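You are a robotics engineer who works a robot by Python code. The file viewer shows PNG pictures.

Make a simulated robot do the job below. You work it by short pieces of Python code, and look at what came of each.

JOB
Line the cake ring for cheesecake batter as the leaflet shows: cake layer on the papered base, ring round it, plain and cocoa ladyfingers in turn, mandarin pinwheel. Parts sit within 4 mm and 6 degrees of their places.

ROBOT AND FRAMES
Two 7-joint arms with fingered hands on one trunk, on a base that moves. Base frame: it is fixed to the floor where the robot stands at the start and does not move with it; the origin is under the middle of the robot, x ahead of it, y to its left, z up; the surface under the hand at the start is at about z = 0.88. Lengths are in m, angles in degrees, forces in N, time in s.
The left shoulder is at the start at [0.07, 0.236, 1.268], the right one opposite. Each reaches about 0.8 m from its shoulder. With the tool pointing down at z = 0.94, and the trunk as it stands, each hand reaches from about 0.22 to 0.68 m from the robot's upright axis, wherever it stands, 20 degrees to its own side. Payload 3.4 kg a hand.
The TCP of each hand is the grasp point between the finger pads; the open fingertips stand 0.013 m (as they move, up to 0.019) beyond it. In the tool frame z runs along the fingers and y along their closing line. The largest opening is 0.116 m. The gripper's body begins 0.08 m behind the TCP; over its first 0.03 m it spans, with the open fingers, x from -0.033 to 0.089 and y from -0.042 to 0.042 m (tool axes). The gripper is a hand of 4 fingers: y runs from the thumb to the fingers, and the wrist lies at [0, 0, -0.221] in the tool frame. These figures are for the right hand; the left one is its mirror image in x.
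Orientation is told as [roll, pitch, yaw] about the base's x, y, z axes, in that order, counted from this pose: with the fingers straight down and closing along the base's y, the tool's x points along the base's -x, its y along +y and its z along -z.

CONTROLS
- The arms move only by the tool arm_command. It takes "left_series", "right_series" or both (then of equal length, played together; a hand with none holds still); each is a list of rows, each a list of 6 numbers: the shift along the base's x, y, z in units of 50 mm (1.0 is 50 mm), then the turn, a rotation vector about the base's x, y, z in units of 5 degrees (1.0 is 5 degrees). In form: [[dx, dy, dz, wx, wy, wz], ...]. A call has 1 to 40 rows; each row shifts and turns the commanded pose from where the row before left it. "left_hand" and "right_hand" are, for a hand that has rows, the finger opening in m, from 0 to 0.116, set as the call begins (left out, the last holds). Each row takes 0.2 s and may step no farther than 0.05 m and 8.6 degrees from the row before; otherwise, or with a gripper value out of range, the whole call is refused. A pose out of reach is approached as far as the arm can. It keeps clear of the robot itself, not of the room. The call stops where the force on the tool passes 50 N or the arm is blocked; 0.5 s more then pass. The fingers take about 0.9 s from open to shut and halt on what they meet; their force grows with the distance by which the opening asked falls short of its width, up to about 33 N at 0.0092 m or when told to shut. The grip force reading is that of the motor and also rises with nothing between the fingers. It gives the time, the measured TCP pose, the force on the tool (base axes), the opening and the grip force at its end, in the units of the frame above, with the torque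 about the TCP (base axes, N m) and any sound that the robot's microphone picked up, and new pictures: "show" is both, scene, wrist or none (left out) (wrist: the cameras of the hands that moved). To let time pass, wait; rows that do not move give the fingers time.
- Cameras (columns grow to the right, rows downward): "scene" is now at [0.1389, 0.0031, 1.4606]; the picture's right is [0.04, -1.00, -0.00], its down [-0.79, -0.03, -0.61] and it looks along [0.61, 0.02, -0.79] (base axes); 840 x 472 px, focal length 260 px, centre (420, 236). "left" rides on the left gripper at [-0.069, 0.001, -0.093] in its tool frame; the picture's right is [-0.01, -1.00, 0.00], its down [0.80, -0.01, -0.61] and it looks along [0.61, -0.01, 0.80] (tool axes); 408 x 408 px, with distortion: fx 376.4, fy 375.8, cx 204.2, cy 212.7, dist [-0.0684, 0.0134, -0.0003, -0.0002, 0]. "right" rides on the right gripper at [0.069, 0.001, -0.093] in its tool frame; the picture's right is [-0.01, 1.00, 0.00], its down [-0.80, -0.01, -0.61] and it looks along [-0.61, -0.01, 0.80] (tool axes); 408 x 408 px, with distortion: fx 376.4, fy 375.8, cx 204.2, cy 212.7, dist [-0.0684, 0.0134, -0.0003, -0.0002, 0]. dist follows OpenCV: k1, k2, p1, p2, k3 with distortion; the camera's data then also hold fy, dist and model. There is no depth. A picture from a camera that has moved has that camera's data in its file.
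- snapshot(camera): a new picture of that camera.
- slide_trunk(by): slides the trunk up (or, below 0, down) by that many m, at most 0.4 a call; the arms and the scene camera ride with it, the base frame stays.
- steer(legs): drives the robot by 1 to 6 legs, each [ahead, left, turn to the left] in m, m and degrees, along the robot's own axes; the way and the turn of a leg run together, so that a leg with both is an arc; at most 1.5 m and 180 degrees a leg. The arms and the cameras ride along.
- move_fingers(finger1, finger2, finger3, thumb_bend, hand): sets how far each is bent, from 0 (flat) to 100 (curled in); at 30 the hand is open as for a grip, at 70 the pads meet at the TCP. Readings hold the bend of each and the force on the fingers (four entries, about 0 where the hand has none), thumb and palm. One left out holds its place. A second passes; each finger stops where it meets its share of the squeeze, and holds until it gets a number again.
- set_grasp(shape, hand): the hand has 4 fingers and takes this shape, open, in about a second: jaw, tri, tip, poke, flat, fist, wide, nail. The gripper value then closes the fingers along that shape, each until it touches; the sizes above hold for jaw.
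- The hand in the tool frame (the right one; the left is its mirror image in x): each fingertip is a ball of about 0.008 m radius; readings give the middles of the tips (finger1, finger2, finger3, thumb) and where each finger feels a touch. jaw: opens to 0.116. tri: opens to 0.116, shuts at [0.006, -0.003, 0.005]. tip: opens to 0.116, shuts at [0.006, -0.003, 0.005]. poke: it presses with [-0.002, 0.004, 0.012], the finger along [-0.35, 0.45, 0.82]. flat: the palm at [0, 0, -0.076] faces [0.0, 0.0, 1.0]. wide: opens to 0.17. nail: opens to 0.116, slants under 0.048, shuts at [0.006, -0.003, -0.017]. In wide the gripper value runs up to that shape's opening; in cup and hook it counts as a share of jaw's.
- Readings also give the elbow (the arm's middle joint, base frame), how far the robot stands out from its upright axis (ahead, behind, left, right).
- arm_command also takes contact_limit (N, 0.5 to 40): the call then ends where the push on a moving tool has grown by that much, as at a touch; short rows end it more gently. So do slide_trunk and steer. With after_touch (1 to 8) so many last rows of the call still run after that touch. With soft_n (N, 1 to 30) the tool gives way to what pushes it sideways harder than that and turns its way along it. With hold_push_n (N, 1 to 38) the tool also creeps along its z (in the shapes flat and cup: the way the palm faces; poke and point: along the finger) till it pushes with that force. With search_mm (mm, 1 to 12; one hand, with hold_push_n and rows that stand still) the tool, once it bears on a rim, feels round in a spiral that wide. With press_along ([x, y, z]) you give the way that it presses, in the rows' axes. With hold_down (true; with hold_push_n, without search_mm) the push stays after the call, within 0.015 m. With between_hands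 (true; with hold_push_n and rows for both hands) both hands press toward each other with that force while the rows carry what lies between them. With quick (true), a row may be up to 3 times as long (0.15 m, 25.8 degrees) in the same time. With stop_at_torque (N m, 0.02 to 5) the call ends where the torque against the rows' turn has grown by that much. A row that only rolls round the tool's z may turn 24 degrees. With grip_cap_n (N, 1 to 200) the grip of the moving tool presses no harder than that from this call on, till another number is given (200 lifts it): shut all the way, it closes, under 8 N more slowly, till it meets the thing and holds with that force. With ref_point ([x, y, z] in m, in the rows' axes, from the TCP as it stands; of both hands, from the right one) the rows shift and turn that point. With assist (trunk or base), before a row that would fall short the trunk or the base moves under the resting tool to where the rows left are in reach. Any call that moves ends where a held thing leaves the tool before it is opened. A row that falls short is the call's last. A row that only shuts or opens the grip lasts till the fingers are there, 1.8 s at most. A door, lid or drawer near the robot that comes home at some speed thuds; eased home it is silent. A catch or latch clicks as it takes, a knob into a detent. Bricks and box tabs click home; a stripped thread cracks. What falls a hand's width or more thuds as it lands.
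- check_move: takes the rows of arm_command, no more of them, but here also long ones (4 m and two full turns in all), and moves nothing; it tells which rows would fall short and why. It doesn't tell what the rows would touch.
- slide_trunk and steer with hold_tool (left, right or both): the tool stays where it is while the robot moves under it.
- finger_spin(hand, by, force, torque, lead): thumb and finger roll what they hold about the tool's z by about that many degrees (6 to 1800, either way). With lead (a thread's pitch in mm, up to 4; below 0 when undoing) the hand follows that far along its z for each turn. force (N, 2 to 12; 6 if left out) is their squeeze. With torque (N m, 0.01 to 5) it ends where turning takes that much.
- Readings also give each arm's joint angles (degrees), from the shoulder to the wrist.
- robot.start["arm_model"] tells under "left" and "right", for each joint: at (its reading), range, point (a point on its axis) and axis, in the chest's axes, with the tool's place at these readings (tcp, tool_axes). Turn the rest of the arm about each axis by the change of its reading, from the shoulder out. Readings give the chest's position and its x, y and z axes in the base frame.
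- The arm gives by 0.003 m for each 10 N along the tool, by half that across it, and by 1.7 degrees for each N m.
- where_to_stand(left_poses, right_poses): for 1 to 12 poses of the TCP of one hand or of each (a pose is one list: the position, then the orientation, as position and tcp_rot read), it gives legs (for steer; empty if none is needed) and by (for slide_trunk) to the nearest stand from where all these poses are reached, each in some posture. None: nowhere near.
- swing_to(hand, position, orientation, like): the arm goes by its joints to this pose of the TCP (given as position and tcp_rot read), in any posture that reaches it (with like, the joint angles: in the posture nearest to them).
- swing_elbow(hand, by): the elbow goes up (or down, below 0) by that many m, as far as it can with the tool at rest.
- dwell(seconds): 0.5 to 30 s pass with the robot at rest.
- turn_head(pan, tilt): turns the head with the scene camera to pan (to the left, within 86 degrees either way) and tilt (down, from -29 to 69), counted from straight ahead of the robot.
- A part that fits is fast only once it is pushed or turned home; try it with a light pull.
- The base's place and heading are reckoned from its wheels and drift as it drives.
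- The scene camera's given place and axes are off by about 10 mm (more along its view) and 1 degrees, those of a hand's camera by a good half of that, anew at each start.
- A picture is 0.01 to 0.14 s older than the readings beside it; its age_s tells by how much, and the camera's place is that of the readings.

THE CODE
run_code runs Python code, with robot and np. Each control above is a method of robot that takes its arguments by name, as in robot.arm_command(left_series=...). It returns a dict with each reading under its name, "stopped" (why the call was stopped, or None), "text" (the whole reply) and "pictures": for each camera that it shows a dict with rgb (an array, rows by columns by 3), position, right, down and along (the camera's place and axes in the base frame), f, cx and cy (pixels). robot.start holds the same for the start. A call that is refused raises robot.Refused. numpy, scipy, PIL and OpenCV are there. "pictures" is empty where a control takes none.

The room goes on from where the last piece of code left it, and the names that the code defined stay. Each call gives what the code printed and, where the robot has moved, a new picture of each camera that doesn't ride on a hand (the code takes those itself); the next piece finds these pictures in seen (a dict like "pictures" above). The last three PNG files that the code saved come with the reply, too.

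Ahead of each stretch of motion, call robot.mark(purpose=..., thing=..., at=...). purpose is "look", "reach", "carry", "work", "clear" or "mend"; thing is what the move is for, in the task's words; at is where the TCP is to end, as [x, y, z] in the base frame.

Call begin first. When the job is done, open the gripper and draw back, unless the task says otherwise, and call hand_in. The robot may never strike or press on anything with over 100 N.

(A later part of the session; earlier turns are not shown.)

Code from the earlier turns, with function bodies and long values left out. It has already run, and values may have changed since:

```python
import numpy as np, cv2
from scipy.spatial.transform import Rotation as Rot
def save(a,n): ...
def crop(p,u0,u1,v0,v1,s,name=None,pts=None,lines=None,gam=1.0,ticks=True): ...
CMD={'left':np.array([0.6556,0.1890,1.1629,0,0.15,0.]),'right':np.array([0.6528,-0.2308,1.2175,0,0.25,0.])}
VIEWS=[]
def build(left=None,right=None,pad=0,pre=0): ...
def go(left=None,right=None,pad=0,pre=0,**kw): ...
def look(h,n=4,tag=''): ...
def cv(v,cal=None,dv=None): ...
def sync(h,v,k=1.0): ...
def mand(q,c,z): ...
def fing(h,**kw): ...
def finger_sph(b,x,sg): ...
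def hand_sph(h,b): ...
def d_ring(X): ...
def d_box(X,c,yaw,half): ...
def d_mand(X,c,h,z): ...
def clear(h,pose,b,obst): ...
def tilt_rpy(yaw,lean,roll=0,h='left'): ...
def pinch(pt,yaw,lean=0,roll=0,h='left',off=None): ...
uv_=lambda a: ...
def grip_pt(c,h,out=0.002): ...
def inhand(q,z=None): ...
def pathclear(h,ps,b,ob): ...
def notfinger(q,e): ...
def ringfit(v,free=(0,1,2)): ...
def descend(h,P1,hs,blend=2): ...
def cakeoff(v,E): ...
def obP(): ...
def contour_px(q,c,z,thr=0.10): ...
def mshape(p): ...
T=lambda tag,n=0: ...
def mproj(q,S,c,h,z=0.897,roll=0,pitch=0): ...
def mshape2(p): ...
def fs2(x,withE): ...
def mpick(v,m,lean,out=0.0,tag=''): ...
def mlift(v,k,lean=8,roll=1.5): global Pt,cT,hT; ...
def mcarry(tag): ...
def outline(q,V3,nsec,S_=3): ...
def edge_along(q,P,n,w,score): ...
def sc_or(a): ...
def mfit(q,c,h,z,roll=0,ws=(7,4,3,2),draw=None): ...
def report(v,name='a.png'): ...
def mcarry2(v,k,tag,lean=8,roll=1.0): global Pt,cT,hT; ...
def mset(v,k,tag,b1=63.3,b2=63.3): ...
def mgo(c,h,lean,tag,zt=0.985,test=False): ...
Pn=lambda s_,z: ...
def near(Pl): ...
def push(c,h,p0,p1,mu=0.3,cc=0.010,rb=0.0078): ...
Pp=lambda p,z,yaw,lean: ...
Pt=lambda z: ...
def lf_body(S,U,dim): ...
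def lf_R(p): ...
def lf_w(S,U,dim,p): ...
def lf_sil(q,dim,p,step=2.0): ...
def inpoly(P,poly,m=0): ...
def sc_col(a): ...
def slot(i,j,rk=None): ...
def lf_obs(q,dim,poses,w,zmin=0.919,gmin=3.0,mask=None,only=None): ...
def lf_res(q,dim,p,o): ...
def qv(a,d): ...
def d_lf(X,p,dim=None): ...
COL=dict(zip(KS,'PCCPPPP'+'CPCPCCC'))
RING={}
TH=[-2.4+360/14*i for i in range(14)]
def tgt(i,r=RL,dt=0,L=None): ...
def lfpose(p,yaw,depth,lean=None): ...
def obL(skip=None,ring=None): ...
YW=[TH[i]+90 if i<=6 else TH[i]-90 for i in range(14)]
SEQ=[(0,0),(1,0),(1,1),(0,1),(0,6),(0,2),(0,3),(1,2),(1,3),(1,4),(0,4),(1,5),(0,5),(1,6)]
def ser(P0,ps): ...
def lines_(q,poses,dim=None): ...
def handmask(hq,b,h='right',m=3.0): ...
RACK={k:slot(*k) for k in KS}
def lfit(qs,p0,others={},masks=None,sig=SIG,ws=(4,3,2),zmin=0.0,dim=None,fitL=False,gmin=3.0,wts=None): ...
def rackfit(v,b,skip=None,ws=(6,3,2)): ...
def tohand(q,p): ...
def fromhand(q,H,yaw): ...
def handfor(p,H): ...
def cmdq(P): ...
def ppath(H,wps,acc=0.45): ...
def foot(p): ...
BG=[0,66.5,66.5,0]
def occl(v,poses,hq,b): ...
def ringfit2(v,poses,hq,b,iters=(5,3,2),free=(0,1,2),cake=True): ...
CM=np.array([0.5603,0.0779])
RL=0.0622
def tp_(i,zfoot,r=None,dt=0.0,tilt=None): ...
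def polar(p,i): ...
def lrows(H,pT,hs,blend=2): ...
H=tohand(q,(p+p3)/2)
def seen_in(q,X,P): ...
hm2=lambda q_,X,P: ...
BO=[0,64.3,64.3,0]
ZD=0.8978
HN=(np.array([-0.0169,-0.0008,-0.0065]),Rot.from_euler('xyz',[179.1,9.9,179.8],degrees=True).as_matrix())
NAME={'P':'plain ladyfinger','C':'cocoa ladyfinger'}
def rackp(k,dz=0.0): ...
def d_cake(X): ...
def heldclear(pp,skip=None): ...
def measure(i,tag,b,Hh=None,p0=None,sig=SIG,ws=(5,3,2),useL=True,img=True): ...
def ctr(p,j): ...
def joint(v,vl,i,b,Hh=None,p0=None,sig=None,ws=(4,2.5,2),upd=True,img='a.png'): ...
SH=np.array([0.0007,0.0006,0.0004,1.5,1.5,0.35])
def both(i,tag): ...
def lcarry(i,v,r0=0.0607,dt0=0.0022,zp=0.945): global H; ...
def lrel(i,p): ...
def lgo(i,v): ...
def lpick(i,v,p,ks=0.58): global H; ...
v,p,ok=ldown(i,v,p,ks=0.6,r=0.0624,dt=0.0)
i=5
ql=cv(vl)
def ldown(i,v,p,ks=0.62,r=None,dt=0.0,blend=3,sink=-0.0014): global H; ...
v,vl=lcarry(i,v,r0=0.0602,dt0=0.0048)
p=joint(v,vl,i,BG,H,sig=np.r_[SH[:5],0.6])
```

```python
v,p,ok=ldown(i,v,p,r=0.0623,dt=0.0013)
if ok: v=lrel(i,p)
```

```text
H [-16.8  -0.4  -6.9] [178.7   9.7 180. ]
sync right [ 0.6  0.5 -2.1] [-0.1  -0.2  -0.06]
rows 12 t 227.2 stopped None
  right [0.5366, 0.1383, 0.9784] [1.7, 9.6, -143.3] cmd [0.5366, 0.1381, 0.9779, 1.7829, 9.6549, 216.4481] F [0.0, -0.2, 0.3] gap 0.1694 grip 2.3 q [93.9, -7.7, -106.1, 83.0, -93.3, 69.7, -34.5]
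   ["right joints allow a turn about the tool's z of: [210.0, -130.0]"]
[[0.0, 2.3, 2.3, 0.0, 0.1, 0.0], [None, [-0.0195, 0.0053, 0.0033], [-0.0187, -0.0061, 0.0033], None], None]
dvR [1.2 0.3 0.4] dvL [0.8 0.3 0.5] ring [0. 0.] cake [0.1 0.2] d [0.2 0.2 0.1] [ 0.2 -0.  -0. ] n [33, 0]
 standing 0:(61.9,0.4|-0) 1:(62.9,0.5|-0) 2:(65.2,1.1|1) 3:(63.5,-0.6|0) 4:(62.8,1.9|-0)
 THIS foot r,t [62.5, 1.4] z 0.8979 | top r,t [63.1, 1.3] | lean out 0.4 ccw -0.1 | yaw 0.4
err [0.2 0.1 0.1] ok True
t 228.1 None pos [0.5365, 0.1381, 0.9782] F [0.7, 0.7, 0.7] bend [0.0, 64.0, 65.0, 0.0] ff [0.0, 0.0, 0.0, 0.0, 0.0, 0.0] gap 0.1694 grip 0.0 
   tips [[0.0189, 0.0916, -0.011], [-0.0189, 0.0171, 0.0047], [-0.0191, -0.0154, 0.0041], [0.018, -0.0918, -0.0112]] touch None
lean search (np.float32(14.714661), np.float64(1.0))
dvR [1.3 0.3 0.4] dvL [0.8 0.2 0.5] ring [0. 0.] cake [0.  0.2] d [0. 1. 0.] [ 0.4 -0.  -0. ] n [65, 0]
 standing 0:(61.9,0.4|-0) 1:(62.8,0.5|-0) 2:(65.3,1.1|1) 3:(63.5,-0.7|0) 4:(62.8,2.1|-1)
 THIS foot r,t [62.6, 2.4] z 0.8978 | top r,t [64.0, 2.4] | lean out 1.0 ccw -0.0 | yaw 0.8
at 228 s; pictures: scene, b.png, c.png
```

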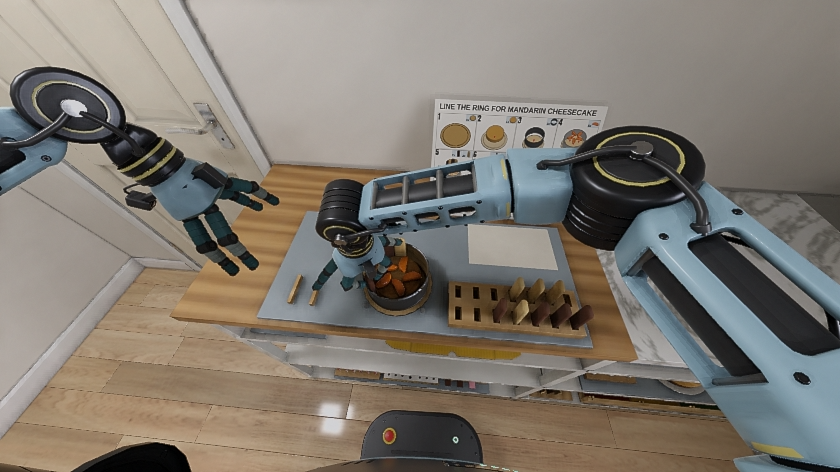

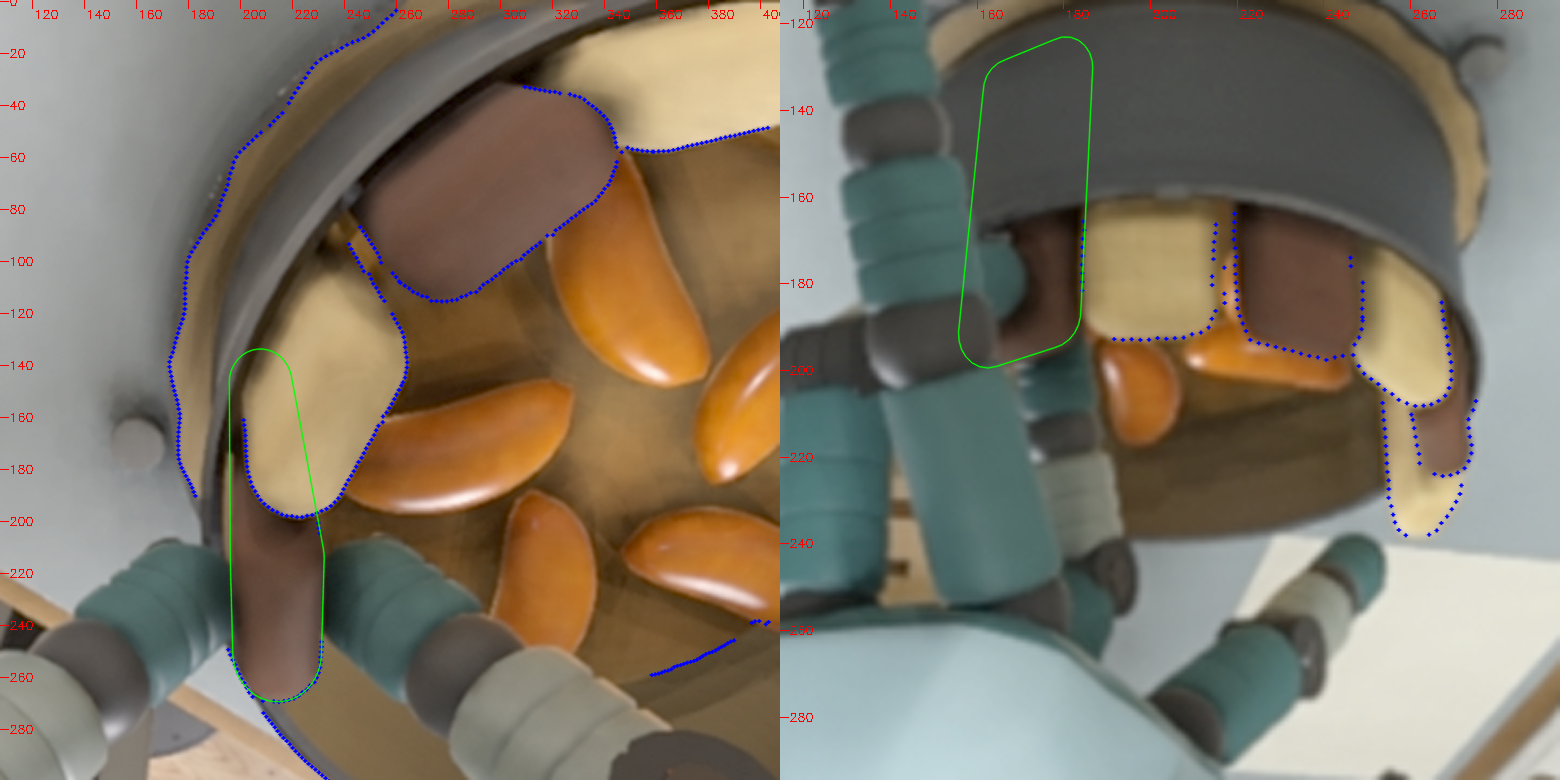

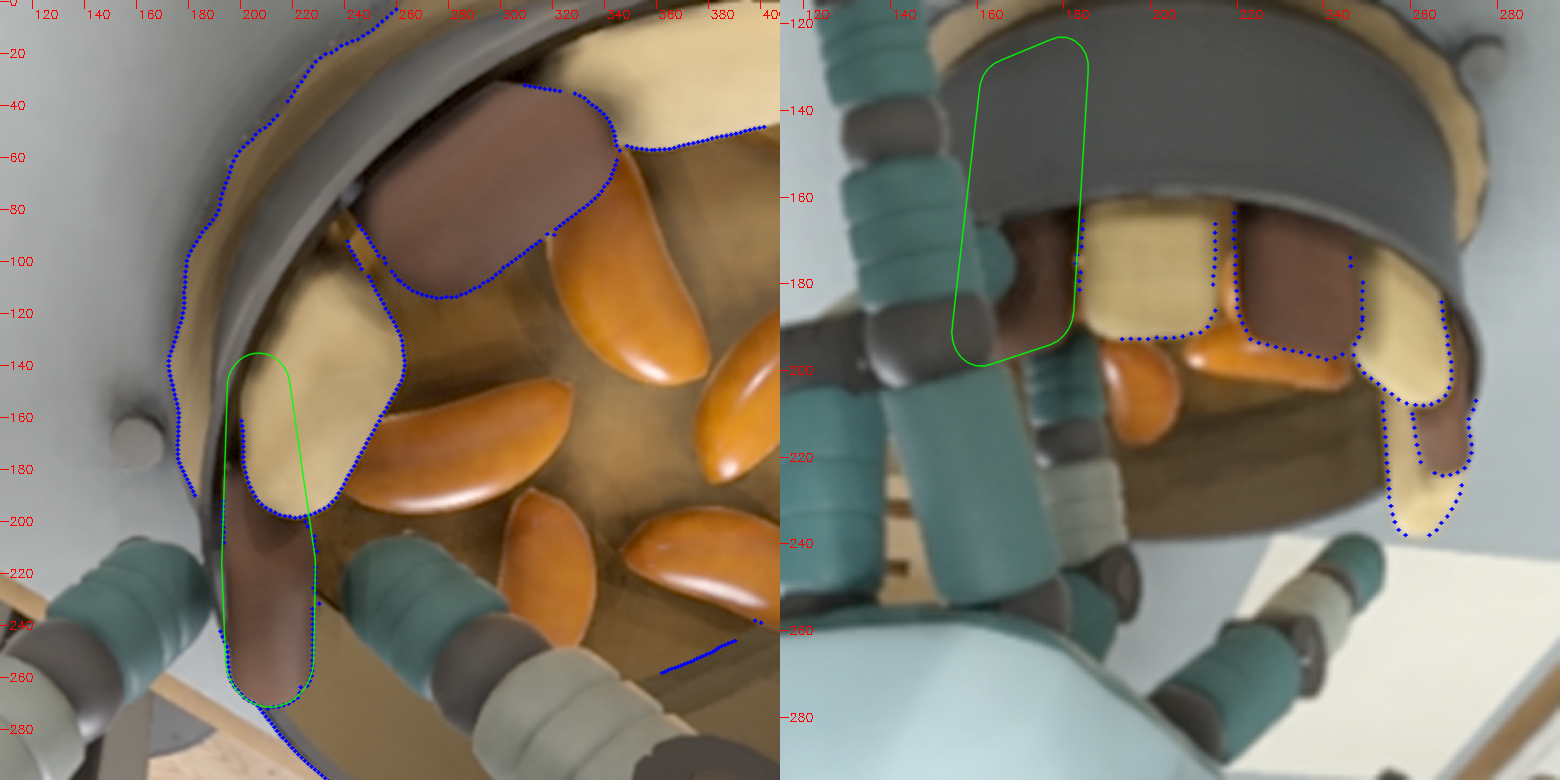

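```python
def side(js,name='c.png',box=(125,285,140,260)):
    vl=VIEWS[-1]; assert vl['hand']=='left'
    E=ringfit2(vl,list(RING.values()),cv(VIEWS[-2]),BO); ql=cv(vl); L=[]
    for j in js:
        pj,inf=lfit([ql],RING[j],others={a_:b_ for a_,b_ in RING.items() if a_!=j},masks=[seen_in],sig=np.array([0.002,0.002,0.0002,1,2,2])); print(' side',j,polar(pj,j),inf['n'],inf['med'])
    crop(ql,*box,6,name,lines=lines_(ql,[RING[j] for j in js]),gam=0.7)
i=6; v,p=lgo(i,v); side([4,5])
assert np.abs(p-RACK[SEQ[i]])[:2].max()<0.0012
v=lpick(i,v,p)
```

```text
sync right [ 0.2 -0.2  1.3] [-0.09 -0.05  0.17]
centring 0.8
(14.2, 'f3', '(0, 3)', 8)
rows 13 t 231.2 stopped None
  right [0.5462, -0.1853, 1.008] [0.8, 9.8, 177.8] cmd [0.5477, -0.1836, 1.007, 0.8787, 9.9019, 177.8622] F [0.4, 0.1, 0.0] gap 0.1694 grip 0.0 q [106.4, 54.7, -116.1, 126.1, -99.8, 72.2, -15.5]
   ["right joints allow a turn about the tool's z of: [190.0, -150.0]"]
rack dv [ 1.8  -1.03 -0.57] {(0, 3): (85, 0.18), (0, 4): (68, 0.36), (0, 5): (70, 0.32), (1, 3): (84, 0.37), (1, 4): (29, 0.2), (1, 5): (36, 0.17), (1, 6): (10, 0.22)}
piece off [ 0.1  0.  -0. ] [ 0.  -0.1 -0.1] [86] 0.13
dv [ 0.98  0.26 -0.24] n [203, 108, 276] med 0.12
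 side 4 foot r,t [61.9, 3.0] z 0.8978 | top r,t [62.0, 2.6] | lean out 0.1 ccw -0.3 | yaw -0.7 [41] 0.32
 side 5 foot r,t [61.6, 2.1] z 0.8978 | top r,t [63.7, 2.7] | lean out 1.4 ccw 0.4 | yaw 0.9 [25] 0.17
sync right [-1.1 -2.8  1. ] [-0.07 -0.1  -0.16]
rows 4 t 232.5 stopped None
  right [0.547, -0.1808, 0.9769] [0.8, 9.8, 177.8] cmd [0.5478, -0.1836, 0.977, 0.8787, 9.9019, 177.8622] F [-0.7, -0.6, 0.8] gap 0.1694 grip 0.1 q [102.3, 52.5, -117.8, 124.2, -104.4, 69.2, -13.6]
   ["right joints allow a turn about the tool's z of: [190.0, -160.0]"]
t 233.6 None pos [0.5469, -0.1807, 0.9769] F [0.5, -0.6, -0.7] bend [0.0, 67.0, 68.0, 0.0] ff [0.1, 2.2, 2.1, 0.0, 0.0, 0.0] gap 0.1694 grip 1.9 
   tips [[0.0189, 0.0916, -0.011], [-0.019, 0.0136, 0.0033], [-0.019, -0.0122, 0.0027], [0.018, -0.0918, -0.0112]] touch [None, [-0.0186, 0.0067, 0.0027], [-0.0192, -0.0053, 0.0024], None]
rack dv [ 1.88 -1.02  0.04] {(0, 4): (66, 0.39), (0, 5): (29, 0.22), (1, 2): (30, 0.21), (1, 3): (110, 0.31), (1, 4): (43, 0.15), (1, 5): (24, 0.08)}
moved [-0.7  0.6  0.1] [-0.  -0.2 -0.1] [77] 0.27 H [-17.9  -0.6  -6.8] [179.3   9.7 179.7]
at 234 s; pictures: scene, a.png, c.png, b.png
```

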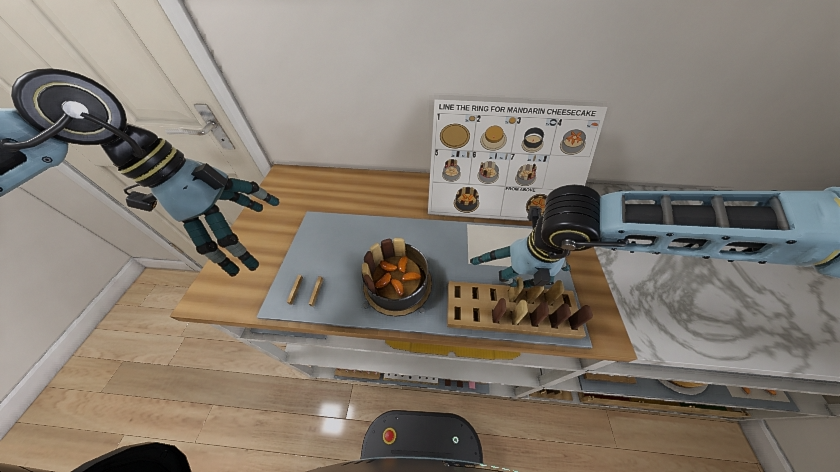

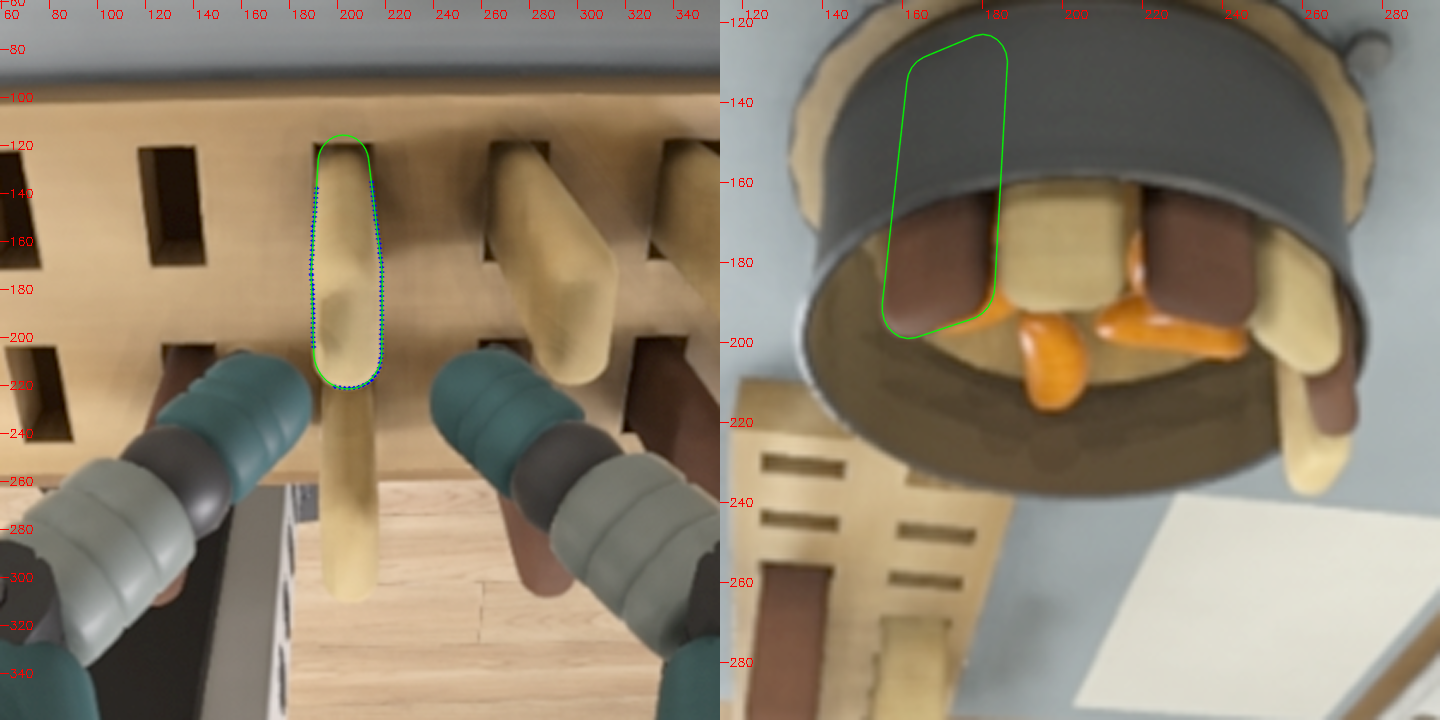

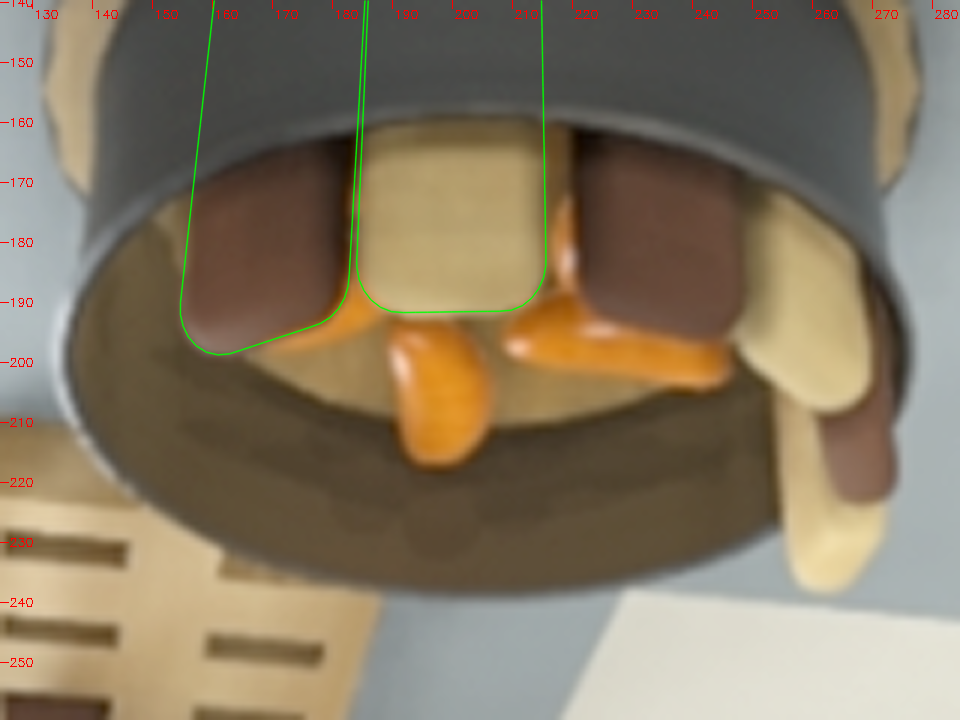

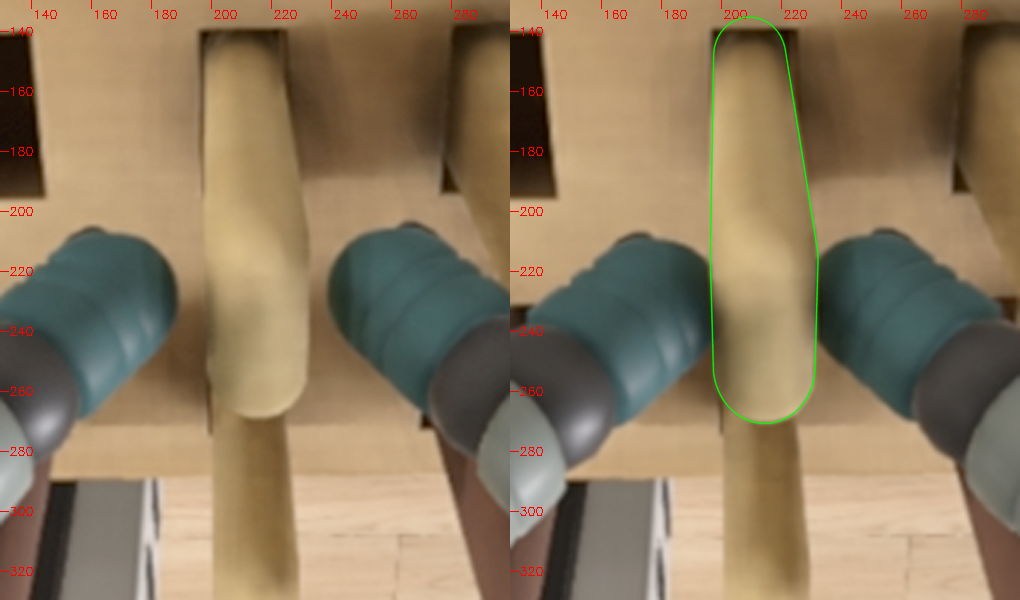

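```python
H=(H[0]+np.array([0.0003,0,-0.0005]),H[1])
v,vl=lcarry(i,v,r0=0.0602,dt0=0.005)
p=joint(v,vl,i,BG,H,sig=np.r_[SH[:5],0.6])
```

```text
sync right [0.3 0.8 0. ] [-0.04 -0.08 -0.12]
15 [(1.6, 'ring', 14.0), (4.0, '5', 14.0), (20.2, 'm3', 14.0), (20.8, 'cake', 14.0)] (33.7, 'f3', '5', 12)
rows 16 t 237.5 stopped None
  right [0.5125, 0.1207, 1.0258] [1.4, 10.0, -118.1] cmd [0.5138, 0.1181, 1.0264, 1.3863, 9.9019, 241.9271] F [0.5, 0.2, 0.1] gap 0.1694 grip 2.2 q [100.3, 0.4, -103.0, 94.9, -87.2, 68.3, -57.7]
   ["right joints allow a turn about the tool's z of: [230.0, -110.0]"]
[[0.0, 2.0, 2.0, 0.0, 0.1, 0.0], [None, [-0.0195, 0.0062, 0.0038], [-0.0198, -0.0061, 0.003], None]]
dvR [0.6 1.2 0.1] dvL [-0.6 -0.2  0.1] ring [-0.1 -0.1] cake [ 0.4 -0.1] d [-0.2 -0.4  0. ] [-1.  -0.6  0.1] n [72, 40]
 standing 0:(61.8,0.4|-0) 1:(62.8,0.6|-0) 2:(65.0,1.1|1) 3:(63.8,-0.4|0) 4:(63.1,2.1|0) 5:(64.1,2.3|1)
 THIS foot r,t [63.1, 2.0] z 0.9438 | top r,t [62.8, 2.4] | lean out -0.2 ccw 0.2 | yaw -1.0
at 237 s; pictures: scene, a.png
```

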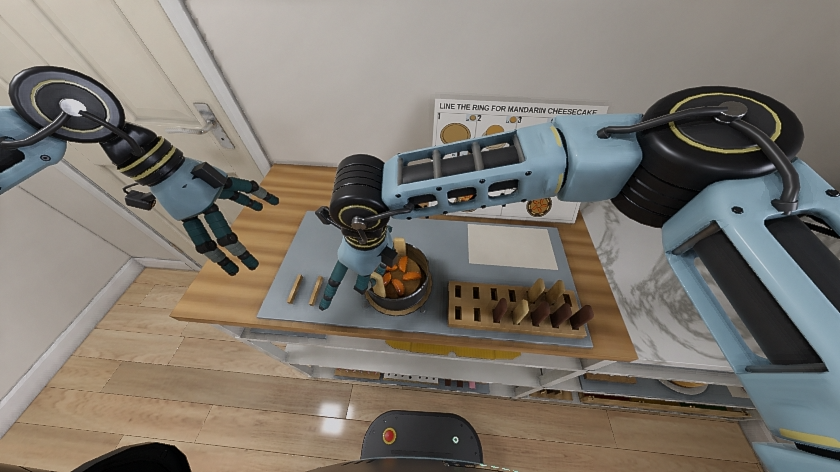

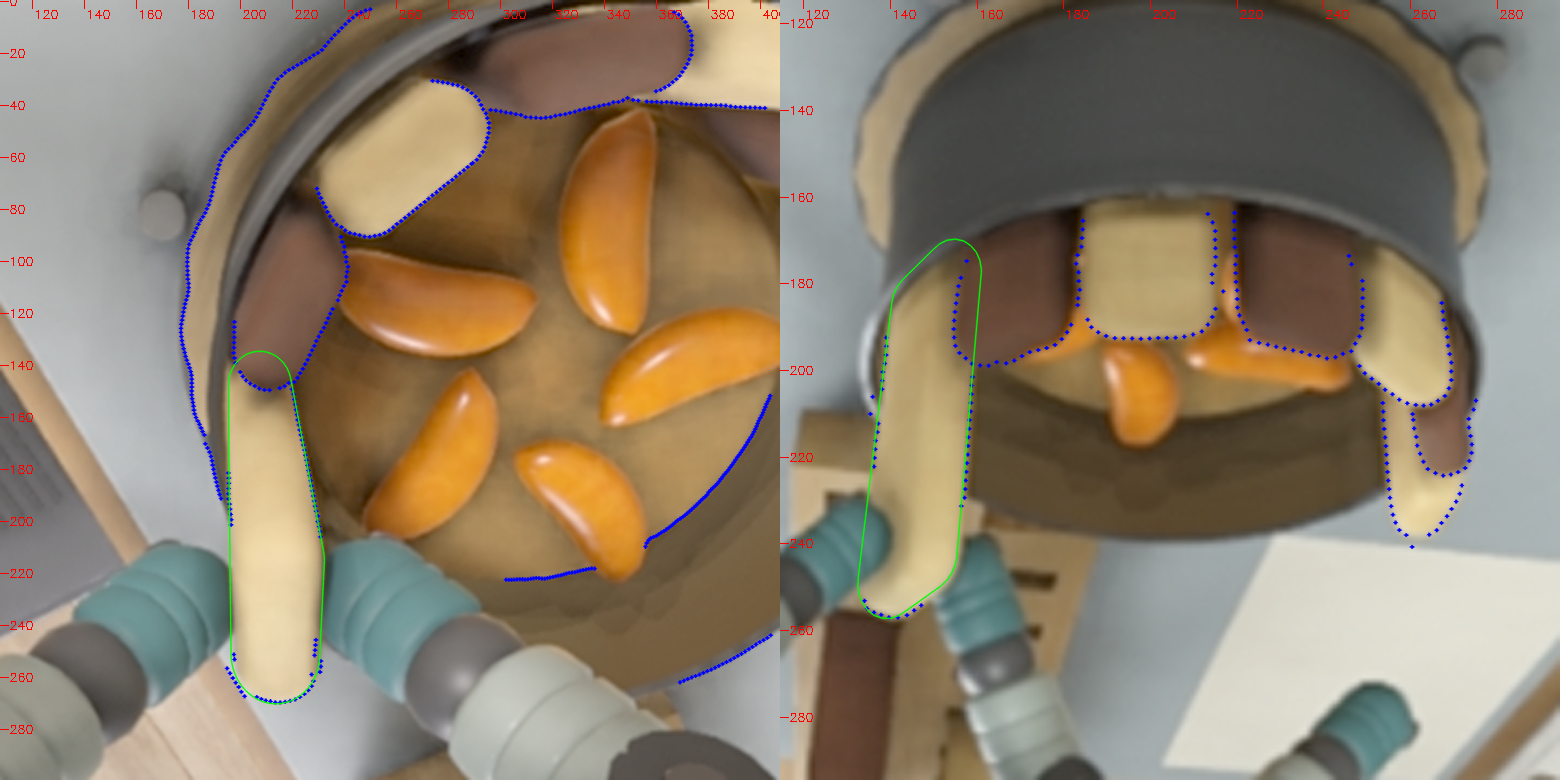

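```python
def ldown(i,v,p,ks=0.62,r=None,dt=0.0,blend=3,sink=-0.0019):
    global H
    q=cv(v); H=tohand(q,p); print('H',np.round(H[0]*1000,1),np.round(Rot.from_matrix(H[1]).as_euler('xyz',degrees=True),1))
    sync('right',v,ks); pT=tp_(i,ZD,r,dt); top=fromhand(cmdq(CMD['right']),H,pT[3])[2]-pT[2]
    hs=list(np.linspace(top,0.0035,int(np.ceil((top-0.0035)/0.0049))+1)[1:])+[0.001,-0.0006,sink]
    r_=go(right=lrows(H,pT,hs,blend),contact_limit=1.3)
    print([r_.get('right_'+k_) for k_ in['finger forces','touch']])
    v,vl=both(i,'down'); p=joint(v,vl,i,BG,H,sig=np.array([0.0004,0.0004,0.0003,1,0.4,0.2]),ws=(2.5,2),img='b.png')
    f_=foot(p); e=np.array([(f_[:2]-CM)@uv_(TH[i])-(RL if r is None else r),(f_[:2]-CM)@uv_(TH[i]+90)-dt,f_[2]-ZD])*1000
    ok=abs(e[0])<1.4 and abs(e[1])<1.2 and -2.2<e[2]<0.5; print('err',np.round(e,1),'ok',ok)
    return v,p,ok
v,p,ok=ldown(i,v,p,ks=0.82,r=0.0621,dt=0.0012)
if ok: v=lrel(i,p)
```

```text
H [-17.2  -0.6  -7.2] [ 178.7    9.8 -179.2]
sync right [-0.7  2.9 -1.2] [-0.13  0.14 -0.03]
rows 12 t 240.7 stopped stopped in row 12 (right hand): the force on the tool changed by as much as was asked; the commanded pose now lies on the row's line, as far along as the tool got
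  right [0.5138, 0.1213, 0.9794] [2.0, 10.1, -117.0] cmd [0.5138, 0.1213, 0.9794, 2.0, 10.1, 243.0] F [-1.1, 1.1, 1.3] gap 0.1694 grip 2.6 q [96.3, -1.7, -107.6, 93.0, -92.0, 64.4, -57.2]
   ["right joints allow a turn about the tool's z of: [230.0, -110.0]", "stopped in row 12 (right hand): the force on the tool changed by as much as was asked; the commanded pose now lies on the row's line, as far along as the tool got"]
[[0.0, 2.4, 2.3, 0.0, 0.1, 0.0], [None, [-0.0194, 0.0053, 0.0025], [-0.0187, -0.007, 0.003], None]]
dvR [1.1 1.3 0.1] dvL [-0.6  0.   0.4] ring [0.2 0.2] cake [0.  0.1] d [-0.2  0.1  0.1] [ 0.5 -0.  -0. ] n [36, 8]
 standing 0:(61.8,0.3|-0) 1:(62.7,0.6|-0) 2:(65.0,1.0|1) 3:(63.8,-0.7|2) 4:(62.7,2.2|1) 5:(63.9,2.1|1)
 THIS foot r,t [61.4, 0.7] z 0.8978 | top r,t [62.1, 1.0] | lean out 0.5 ccw 0.2 | yaw 0.5
err [-0.7 -0.5  0. ] ok True
t 241.6 None pos [0.5137, 0.1212, 0.9794] F [-0.8, 0.6, 0.3] bend [0.0, 64.0, 65.0, 0.0] ff [0.1, 0.1, 0.1, 0.0, 0.1, 0.0] gap 0.1694 grip 0.0 
   tips [[0.0189, 0.0916, -0.011], [-0.019, 0.0165, 0.0038], [-0.0197, -0.0162, 0.004], [0.018, -0.0918, -0.0112]] touch None
lean search (np.float32(24.14814), np.float64(1.75))
dvR [1.1 1.3 0.1] dvL [-0.8  0.   0.5] ring [0.2 0.2] cake [0.  0.1] d [0.2 0.4 0. ] [ 0.8 -0.  -0. ] n [66, 11]
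 standing 0:(61.9,0.3|-0) 1:(62.7,0.6|-0) 2:(65.0,1.0|1) 3:(63.8,-0.8|3) 4:(62.7,2.2|1) 5:(63.8,2.1|1)
 THIS foot r,t [61.6, 1.1] z 0.8978 | top r,t [64.2, 1.1] | lean out 1.7 ccw -0.0 | yaw 1.3
at 242 s; pictures: scene, b.png, c.png
```

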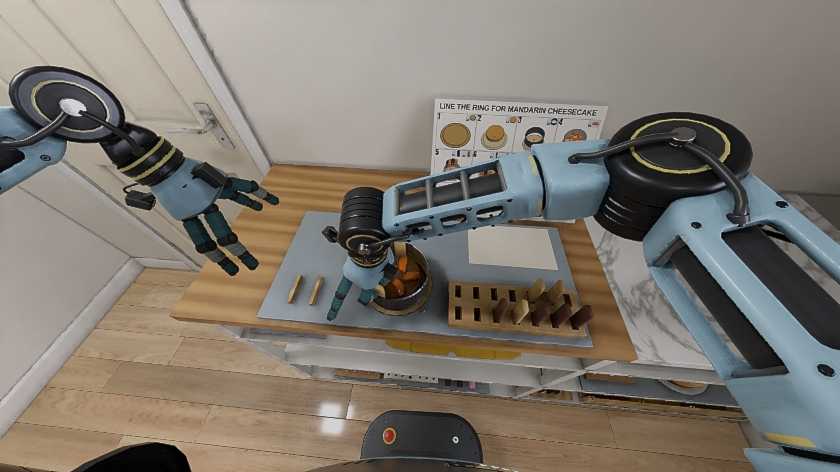

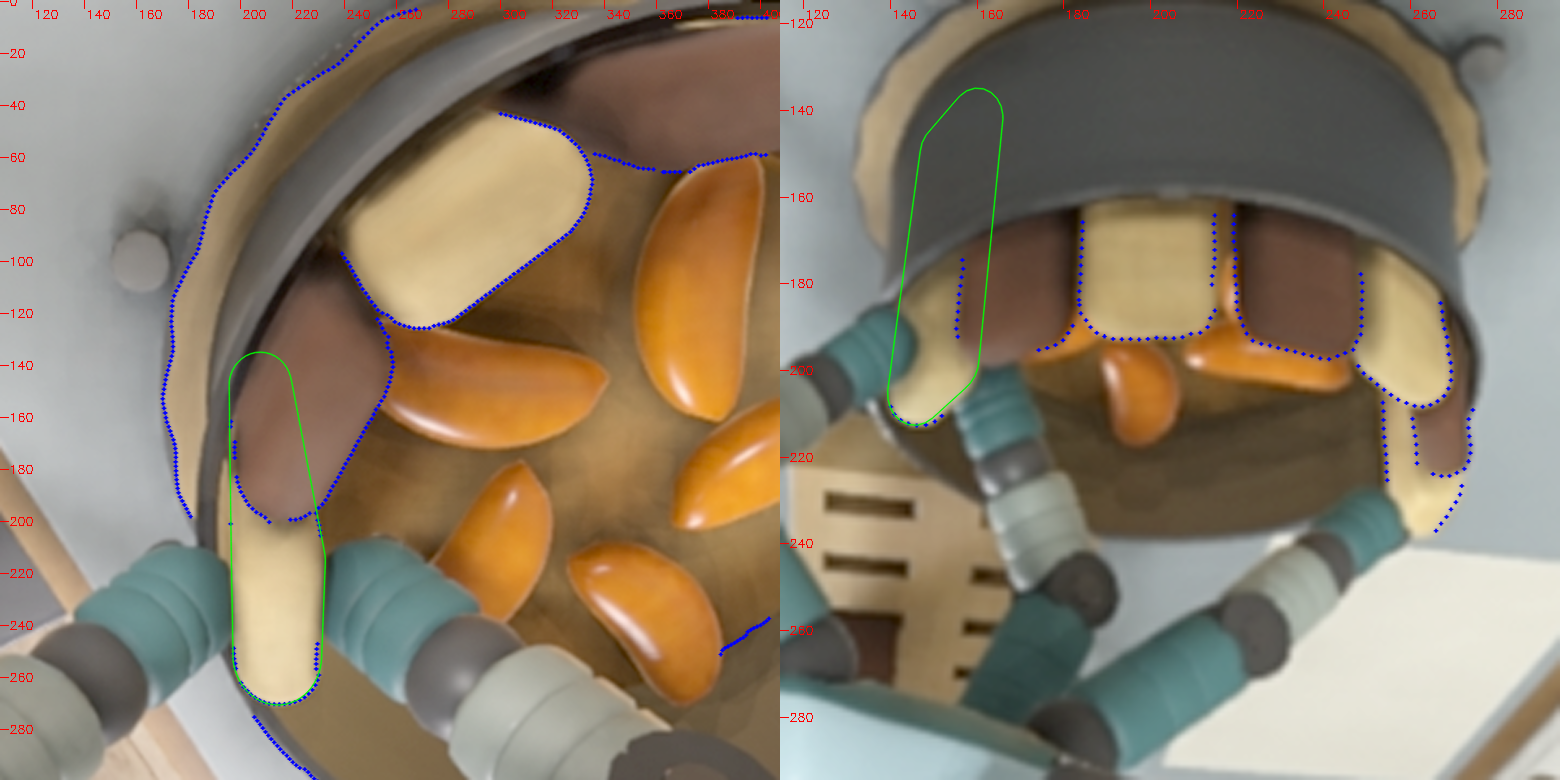

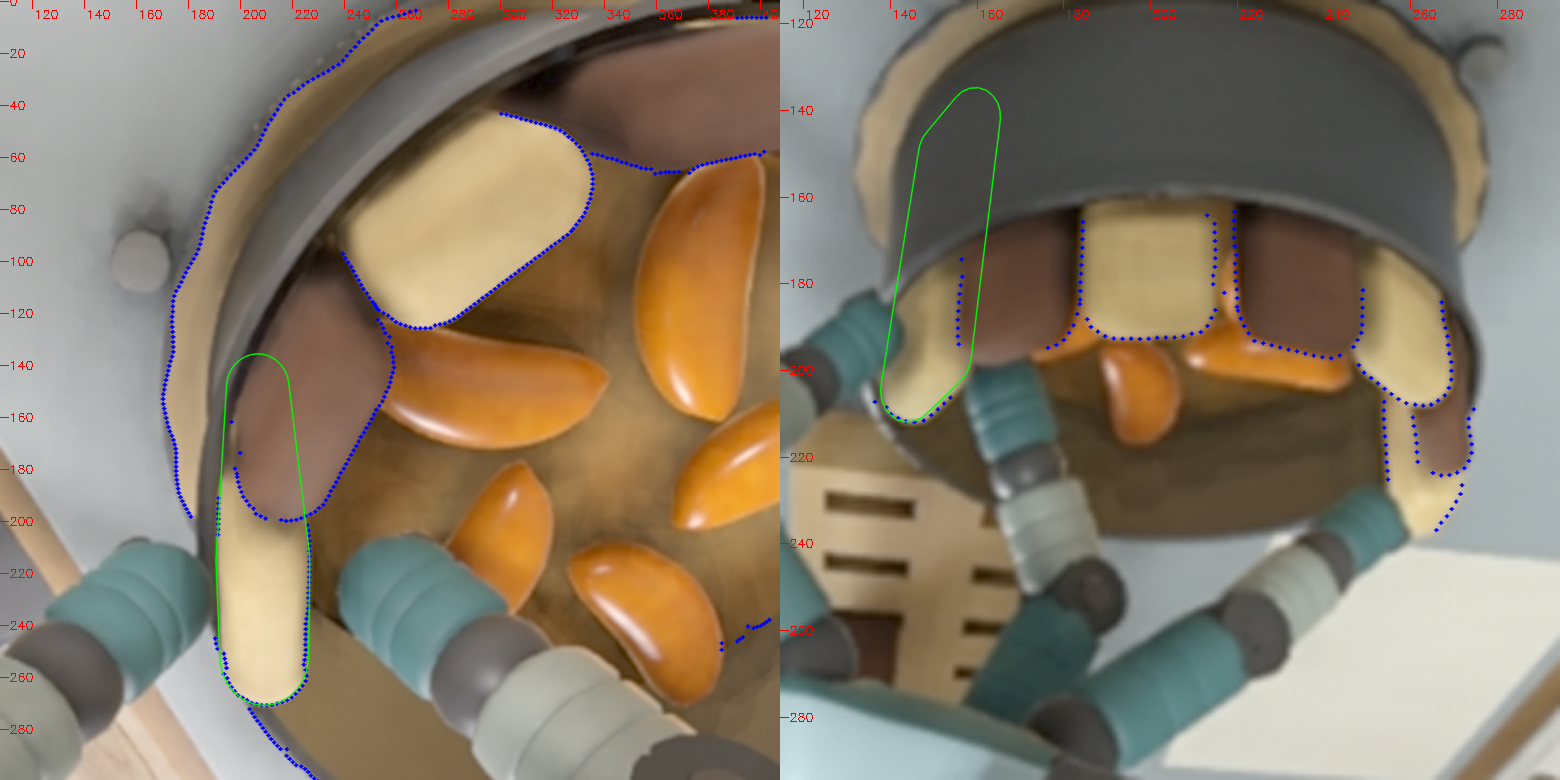

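```python
def dvring(yaw): return np.array([np.interp(yaw,[88,113,139,165,190,216,242],a) for a in ([-0.8,-0.3,0.4,1.0,1.3,1.3,0.9],[-0.8,-0.7,-0.9,-0.9,0.0,0.3,1.2])])/1000
def dvrack(k): return np.array([0.9+0.24*k[1],-0.8])/1000
def gof(ps,D,**kw):
    """rows with the expected change D of the hand's offset taken out along the way"""
    s=np.linalg.norm(ps[:,:2]-ps[0,:2],axis=1); s=np.clip(s/s[-1],0,1); ps=ps.copy(); ps[:,:2]-=s[:,None]*D
    _,a=build(right=ps); t=robot.check_move(**a)['text']; assert t.startswith('every'),t
    r=go(right=ps,**kw); CMD['right'][:2]+=D; assert r['stopped'] is None; return r
def lgo(i,v):
    k=SEQ[i]; sync('right',v,0.8); p0=fromhand(cmdq(CMD['right']),HN,CMD['right'][5])
    up=lambda p_,dz:p_+[0,0,dz,0,0,0]; r_=uv_(TH[i-1]); sh=np.clip((RING[i-1][:2]-p0[:2])@r_,-0.002,0.002); p0[:2]+=0.8*sh*r_; print('centring',round(sh*1000,1))
    pk=rackp(k,0.030); pb=up(p0,0.044); pb[3]+=0.05*(pk[3]-pb[3])
    W=[(up(p0,0.004),0.005,0),(up(p0,0.018),0.011,0),(pb,0.025,0.014),(up(pk,0.016),0.044,0.014),(pk,0.014)]
    ps,pp=ppath(HN,W); pc=pathclear('right',ps[3:],BO,obL()); print(pc); assert pc[0]>2.5
    robot.mark(purpose="reach",thing=NAME[COL[k]],at=[float(x) for x in handfor(rackp(k),HN)[:3]])
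    r=gof(ps,dvrack(k)-dvring(YW[i-1]),pad=1)
    v=look('right',tag='L%d_pre'%i); rackfit(v,BO); q=cv(v); hm=handmask(q,BO)
    p,inf=lfit([q],RACK[k],others={a_:b_ for a_,b_ in RACK.items() if a_!=k},masks=[hm],zmin=0.922,sig=np.array([0.001,0.001,0.0002,1,1,0.5]))
    print('piece off',np.round((p-RACK[k])[:3]*1000,1),np.round((p-RACK[k])[3:],1),inf['n'],inf['med'])
    vl=look('left',tag='L%d_pre'%i); ql=cv(vl,dv=np.array([0.0003,0.0003,0.0,0,0,0]))
    save(np.hstack([crop(q,60,360,60,360,2.4,lines=lines_(q,[p]),pts=inf['O'][0]['E'],gam=0.7),crop(ql,115,295,115,295,4,lines=[l_ for l_ in lines_(ql,[RING[i-1]])],gam=0.7)]),'a.png')
    return v,p
def lcarry(i,v,r0=0.0600,dt0=0.003,zp=0.945):
    global H
    k=SEQ[i]; sync('right',v,0.8); H=(np.array([H[0][0]+0.0003,-0.0007,H[0][2]-0.0005]),HN[1]); pg=fromhand(cmdq(CMD['right']),H,178)
    up=lambda p_,dz:p_+[0,0,dz,0,0,0]; po=tp_(i,max(0.998,zp+0.008),r0-0.0005,dt0+0.001*(dt0>0)); pu=up(pg,0.104); pu[3]+=0.08*(po[3]-pu[3]); pu[4:]=0
    W=[(up(pg,0.022),0.014,0),(pu,0.038,0.022),(po,0.044,0.014),(tp_(i,zp,r0,dt0),0.02)]
    ps,pp=ppath(H,W); hc=heldclear(pp,k); pc=pathclear('right',ps[2:],BG,obL(k)); print(len(ps),hc,pc); assert pc[0]>3 and hc[0][0]>0.5
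    robot.mark(purpose="carry",thing=NAME[COL[k]],at=[float(x) for x in handfor(tp_(i,ZD),H)[:3]])
    r=gof(ps,dvring(YW[i])-dvrack(k),pad=1); del RACK[k]
    print([r.get('right_'+k_) for k_ in['finger forces','touch']])
    v,vl=both(i,'over'); return v,vl
i=7; v,p=lgo(i,v)
assert np.abs(p-RACK[SEQ[i]])[:2].max()<0.0012
v=lpick(i,v,p)
```

```text
sync right [ 0.1  1.  -0.2] [-0.01 -0.04 -0.08]
centring 1.8
(14.2, 'f3', '(1, 2)', 9)
rows 14 t 245.0 stopped None
  right [0.4986, -0.1407, 1.0062] [1.0, 9.8, 178.1] cmd [0.4986, -0.1398, 1.007, 0.8787, 9.9019, 177.8622] F [-0.1, 0.4, 1.1] gap 0.1694 grip 0.0 q [108.0, 46.8, -117.3, 133.6, -101.1, 72.2, -0.7]
   ["right joints allow a turn about the tool's z of: [170.0, -170.0]"]
rack dv [ 0.83 -0.51  0.26] {(0, 4): (25, 0.19), (1, 2): (93, 0.42), (1, 3): (73, 0.32), (1, 4): (61, 0.11)}
piece off [ 0.1 -0.1 -0. ] [ 0.   0.5 -0.7] [95] 0.38
sync right [-0.3  0.8 -1. ] [ 0.12 -0.03  0.14]
rows 4 t 246.4 stopped None
  right [0.4981, -0.1413, 0.9769] [1.0, 9.8, 178.1] cmd [0.4993, -0.1419, 0.977, 0.8787, 9.9019, 177.8622] F [0.2, -0.5, -1.3] gap 0.1694 grip 0.1 q [106.5, 45.2, -121.0, 132.5, -105.0, 69.0, 0.9]
   ["right joints allow a turn about the tool's z of: [180.0, -170.0]"]
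t 247.3 None pos [0.4982, -0.1416, 0.9767] F [0.0, 0.4, -0.4] bend [0.0, 67.0, 67.0, 0.0] ff [0.0, 1.6, 1.8, 0.0, 0.1, 0.0] gap 0.1694 grip 2.0 
   tips [[0.0189, 0.0916, -0.011], [-0.0188, 0.0133, 0.0042], [-0.0192, -0.0131, 0.0038], [0.018, -0.0918, -0.0112]] touch [None, [-0.0188, 0.0061, 0.0041], [-0.0198, -0.006, 0.0043], None]
rack dv [ 1.76 -1.32 -0.01] {(0, 4): (6, 0.16), (1, 3): (62, 0.13), (1, 4): (35, 0.1)}
moved [ 0.4 -0.7  0.3] [ 0.5  0.7 -1.1] [75] 0.49 H [-16.6  -0.6  -6.9] [178.1   8.7 179.4]
at 247 s; pictures: scene, a.png, b.png
```

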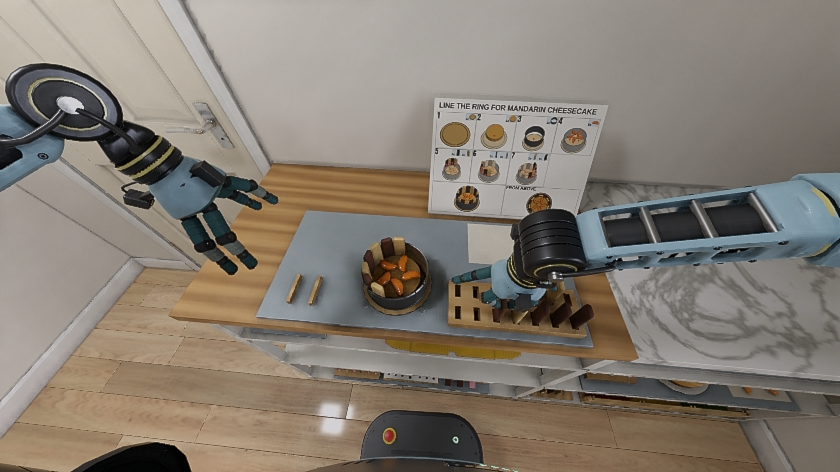

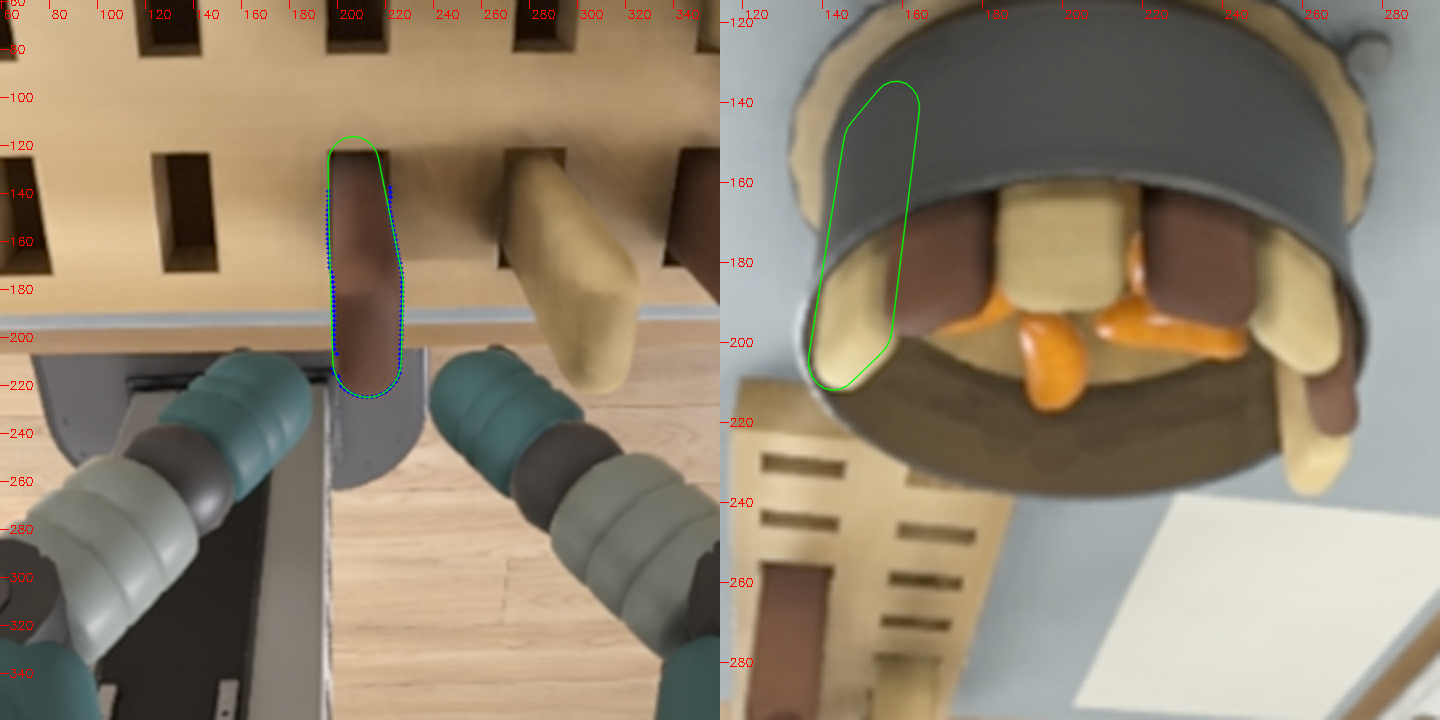

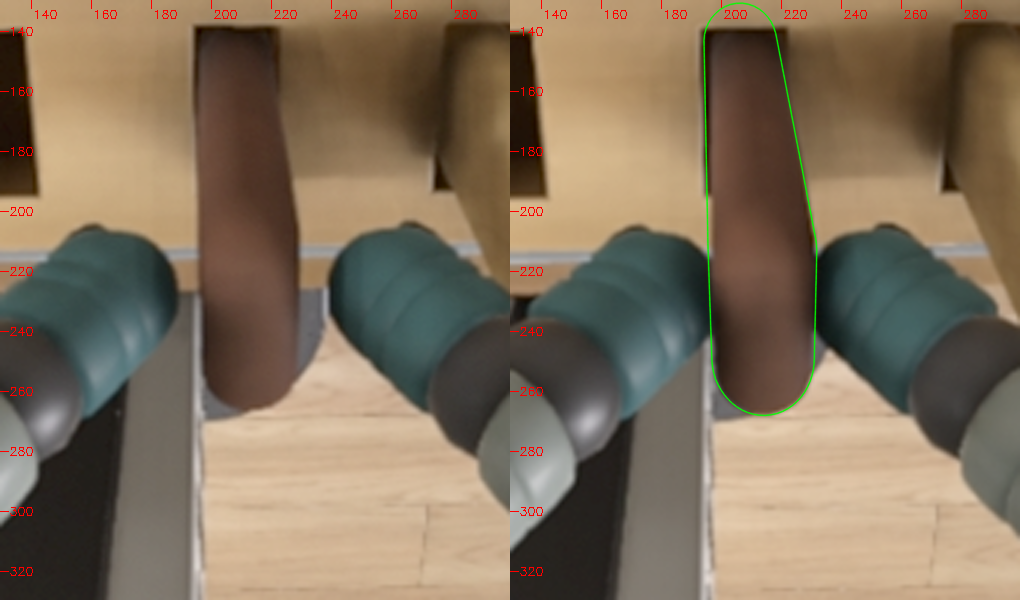

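```python
v,vl=lcarry(i,v,r0=0.0597,dt0=0.004)
p=joint(v,vl,i,BG,H,sig=np.r_[SH[:5],0.6])
```

```text
sync right [ 0.2 -0.5 -0.2] [ 0.17 -0.1   0.15]
17 [(2.5, 'ring', 16.0), (4.0, '6', 16.0), (14.7, 'm4', 16.0), (20.7, 'cake', 16.0)] (34.2, 'f3', '6', 14)
rows 18 t 251.3 stopped None
  right [0.4989, 0.0616, 1.0257] [0.5, 9.8, 87.8] cmd [0.5004, 0.0592, 1.026, 0.3711, 9.9011, 87.4668] F [0.2, -0.4, -0.3] gap 0.1694 grip 1.6 q [108.2, -4.1, -110.3, 90.3, -70.3, 79.0, 89.8]
   ["right joints allow a turn about the tool's z of: [90.0, -260.0]"]
[[0.0, 1.7, 1.7, 0.0, 0.0, 0.0], [None, [-0.0187, 0.0052, 0.0042], [-0.0192, -0.0053, 0.0039], None]]
dvR [-0.4 -1.5  0.3] dvL [-0.7 -0.3 -0. ] ring [ 0.2 -0. ] cake [0.1 0. ] d [-0.   0.3 -0.3] [-0.  -0.3  0.3] n [99, 36]
 standing 0:(61.8,0.4|-1) 1:(62.5,1.5|-0) 2:(65.0,1.0|1) 3:(63.7,-0.9|3) 4:(62.6,2.2|1) 5:(63.8,1.9|1) 6:(64.0,0.9|1)
 THIS foot r,t [60.3, 3.0] z 0.9445 | top r,t [60.3, 3.6] | lean out 0.0 ccw 0.4 | yaw 0.2
at 251 s; pictures: scene, a.png
```

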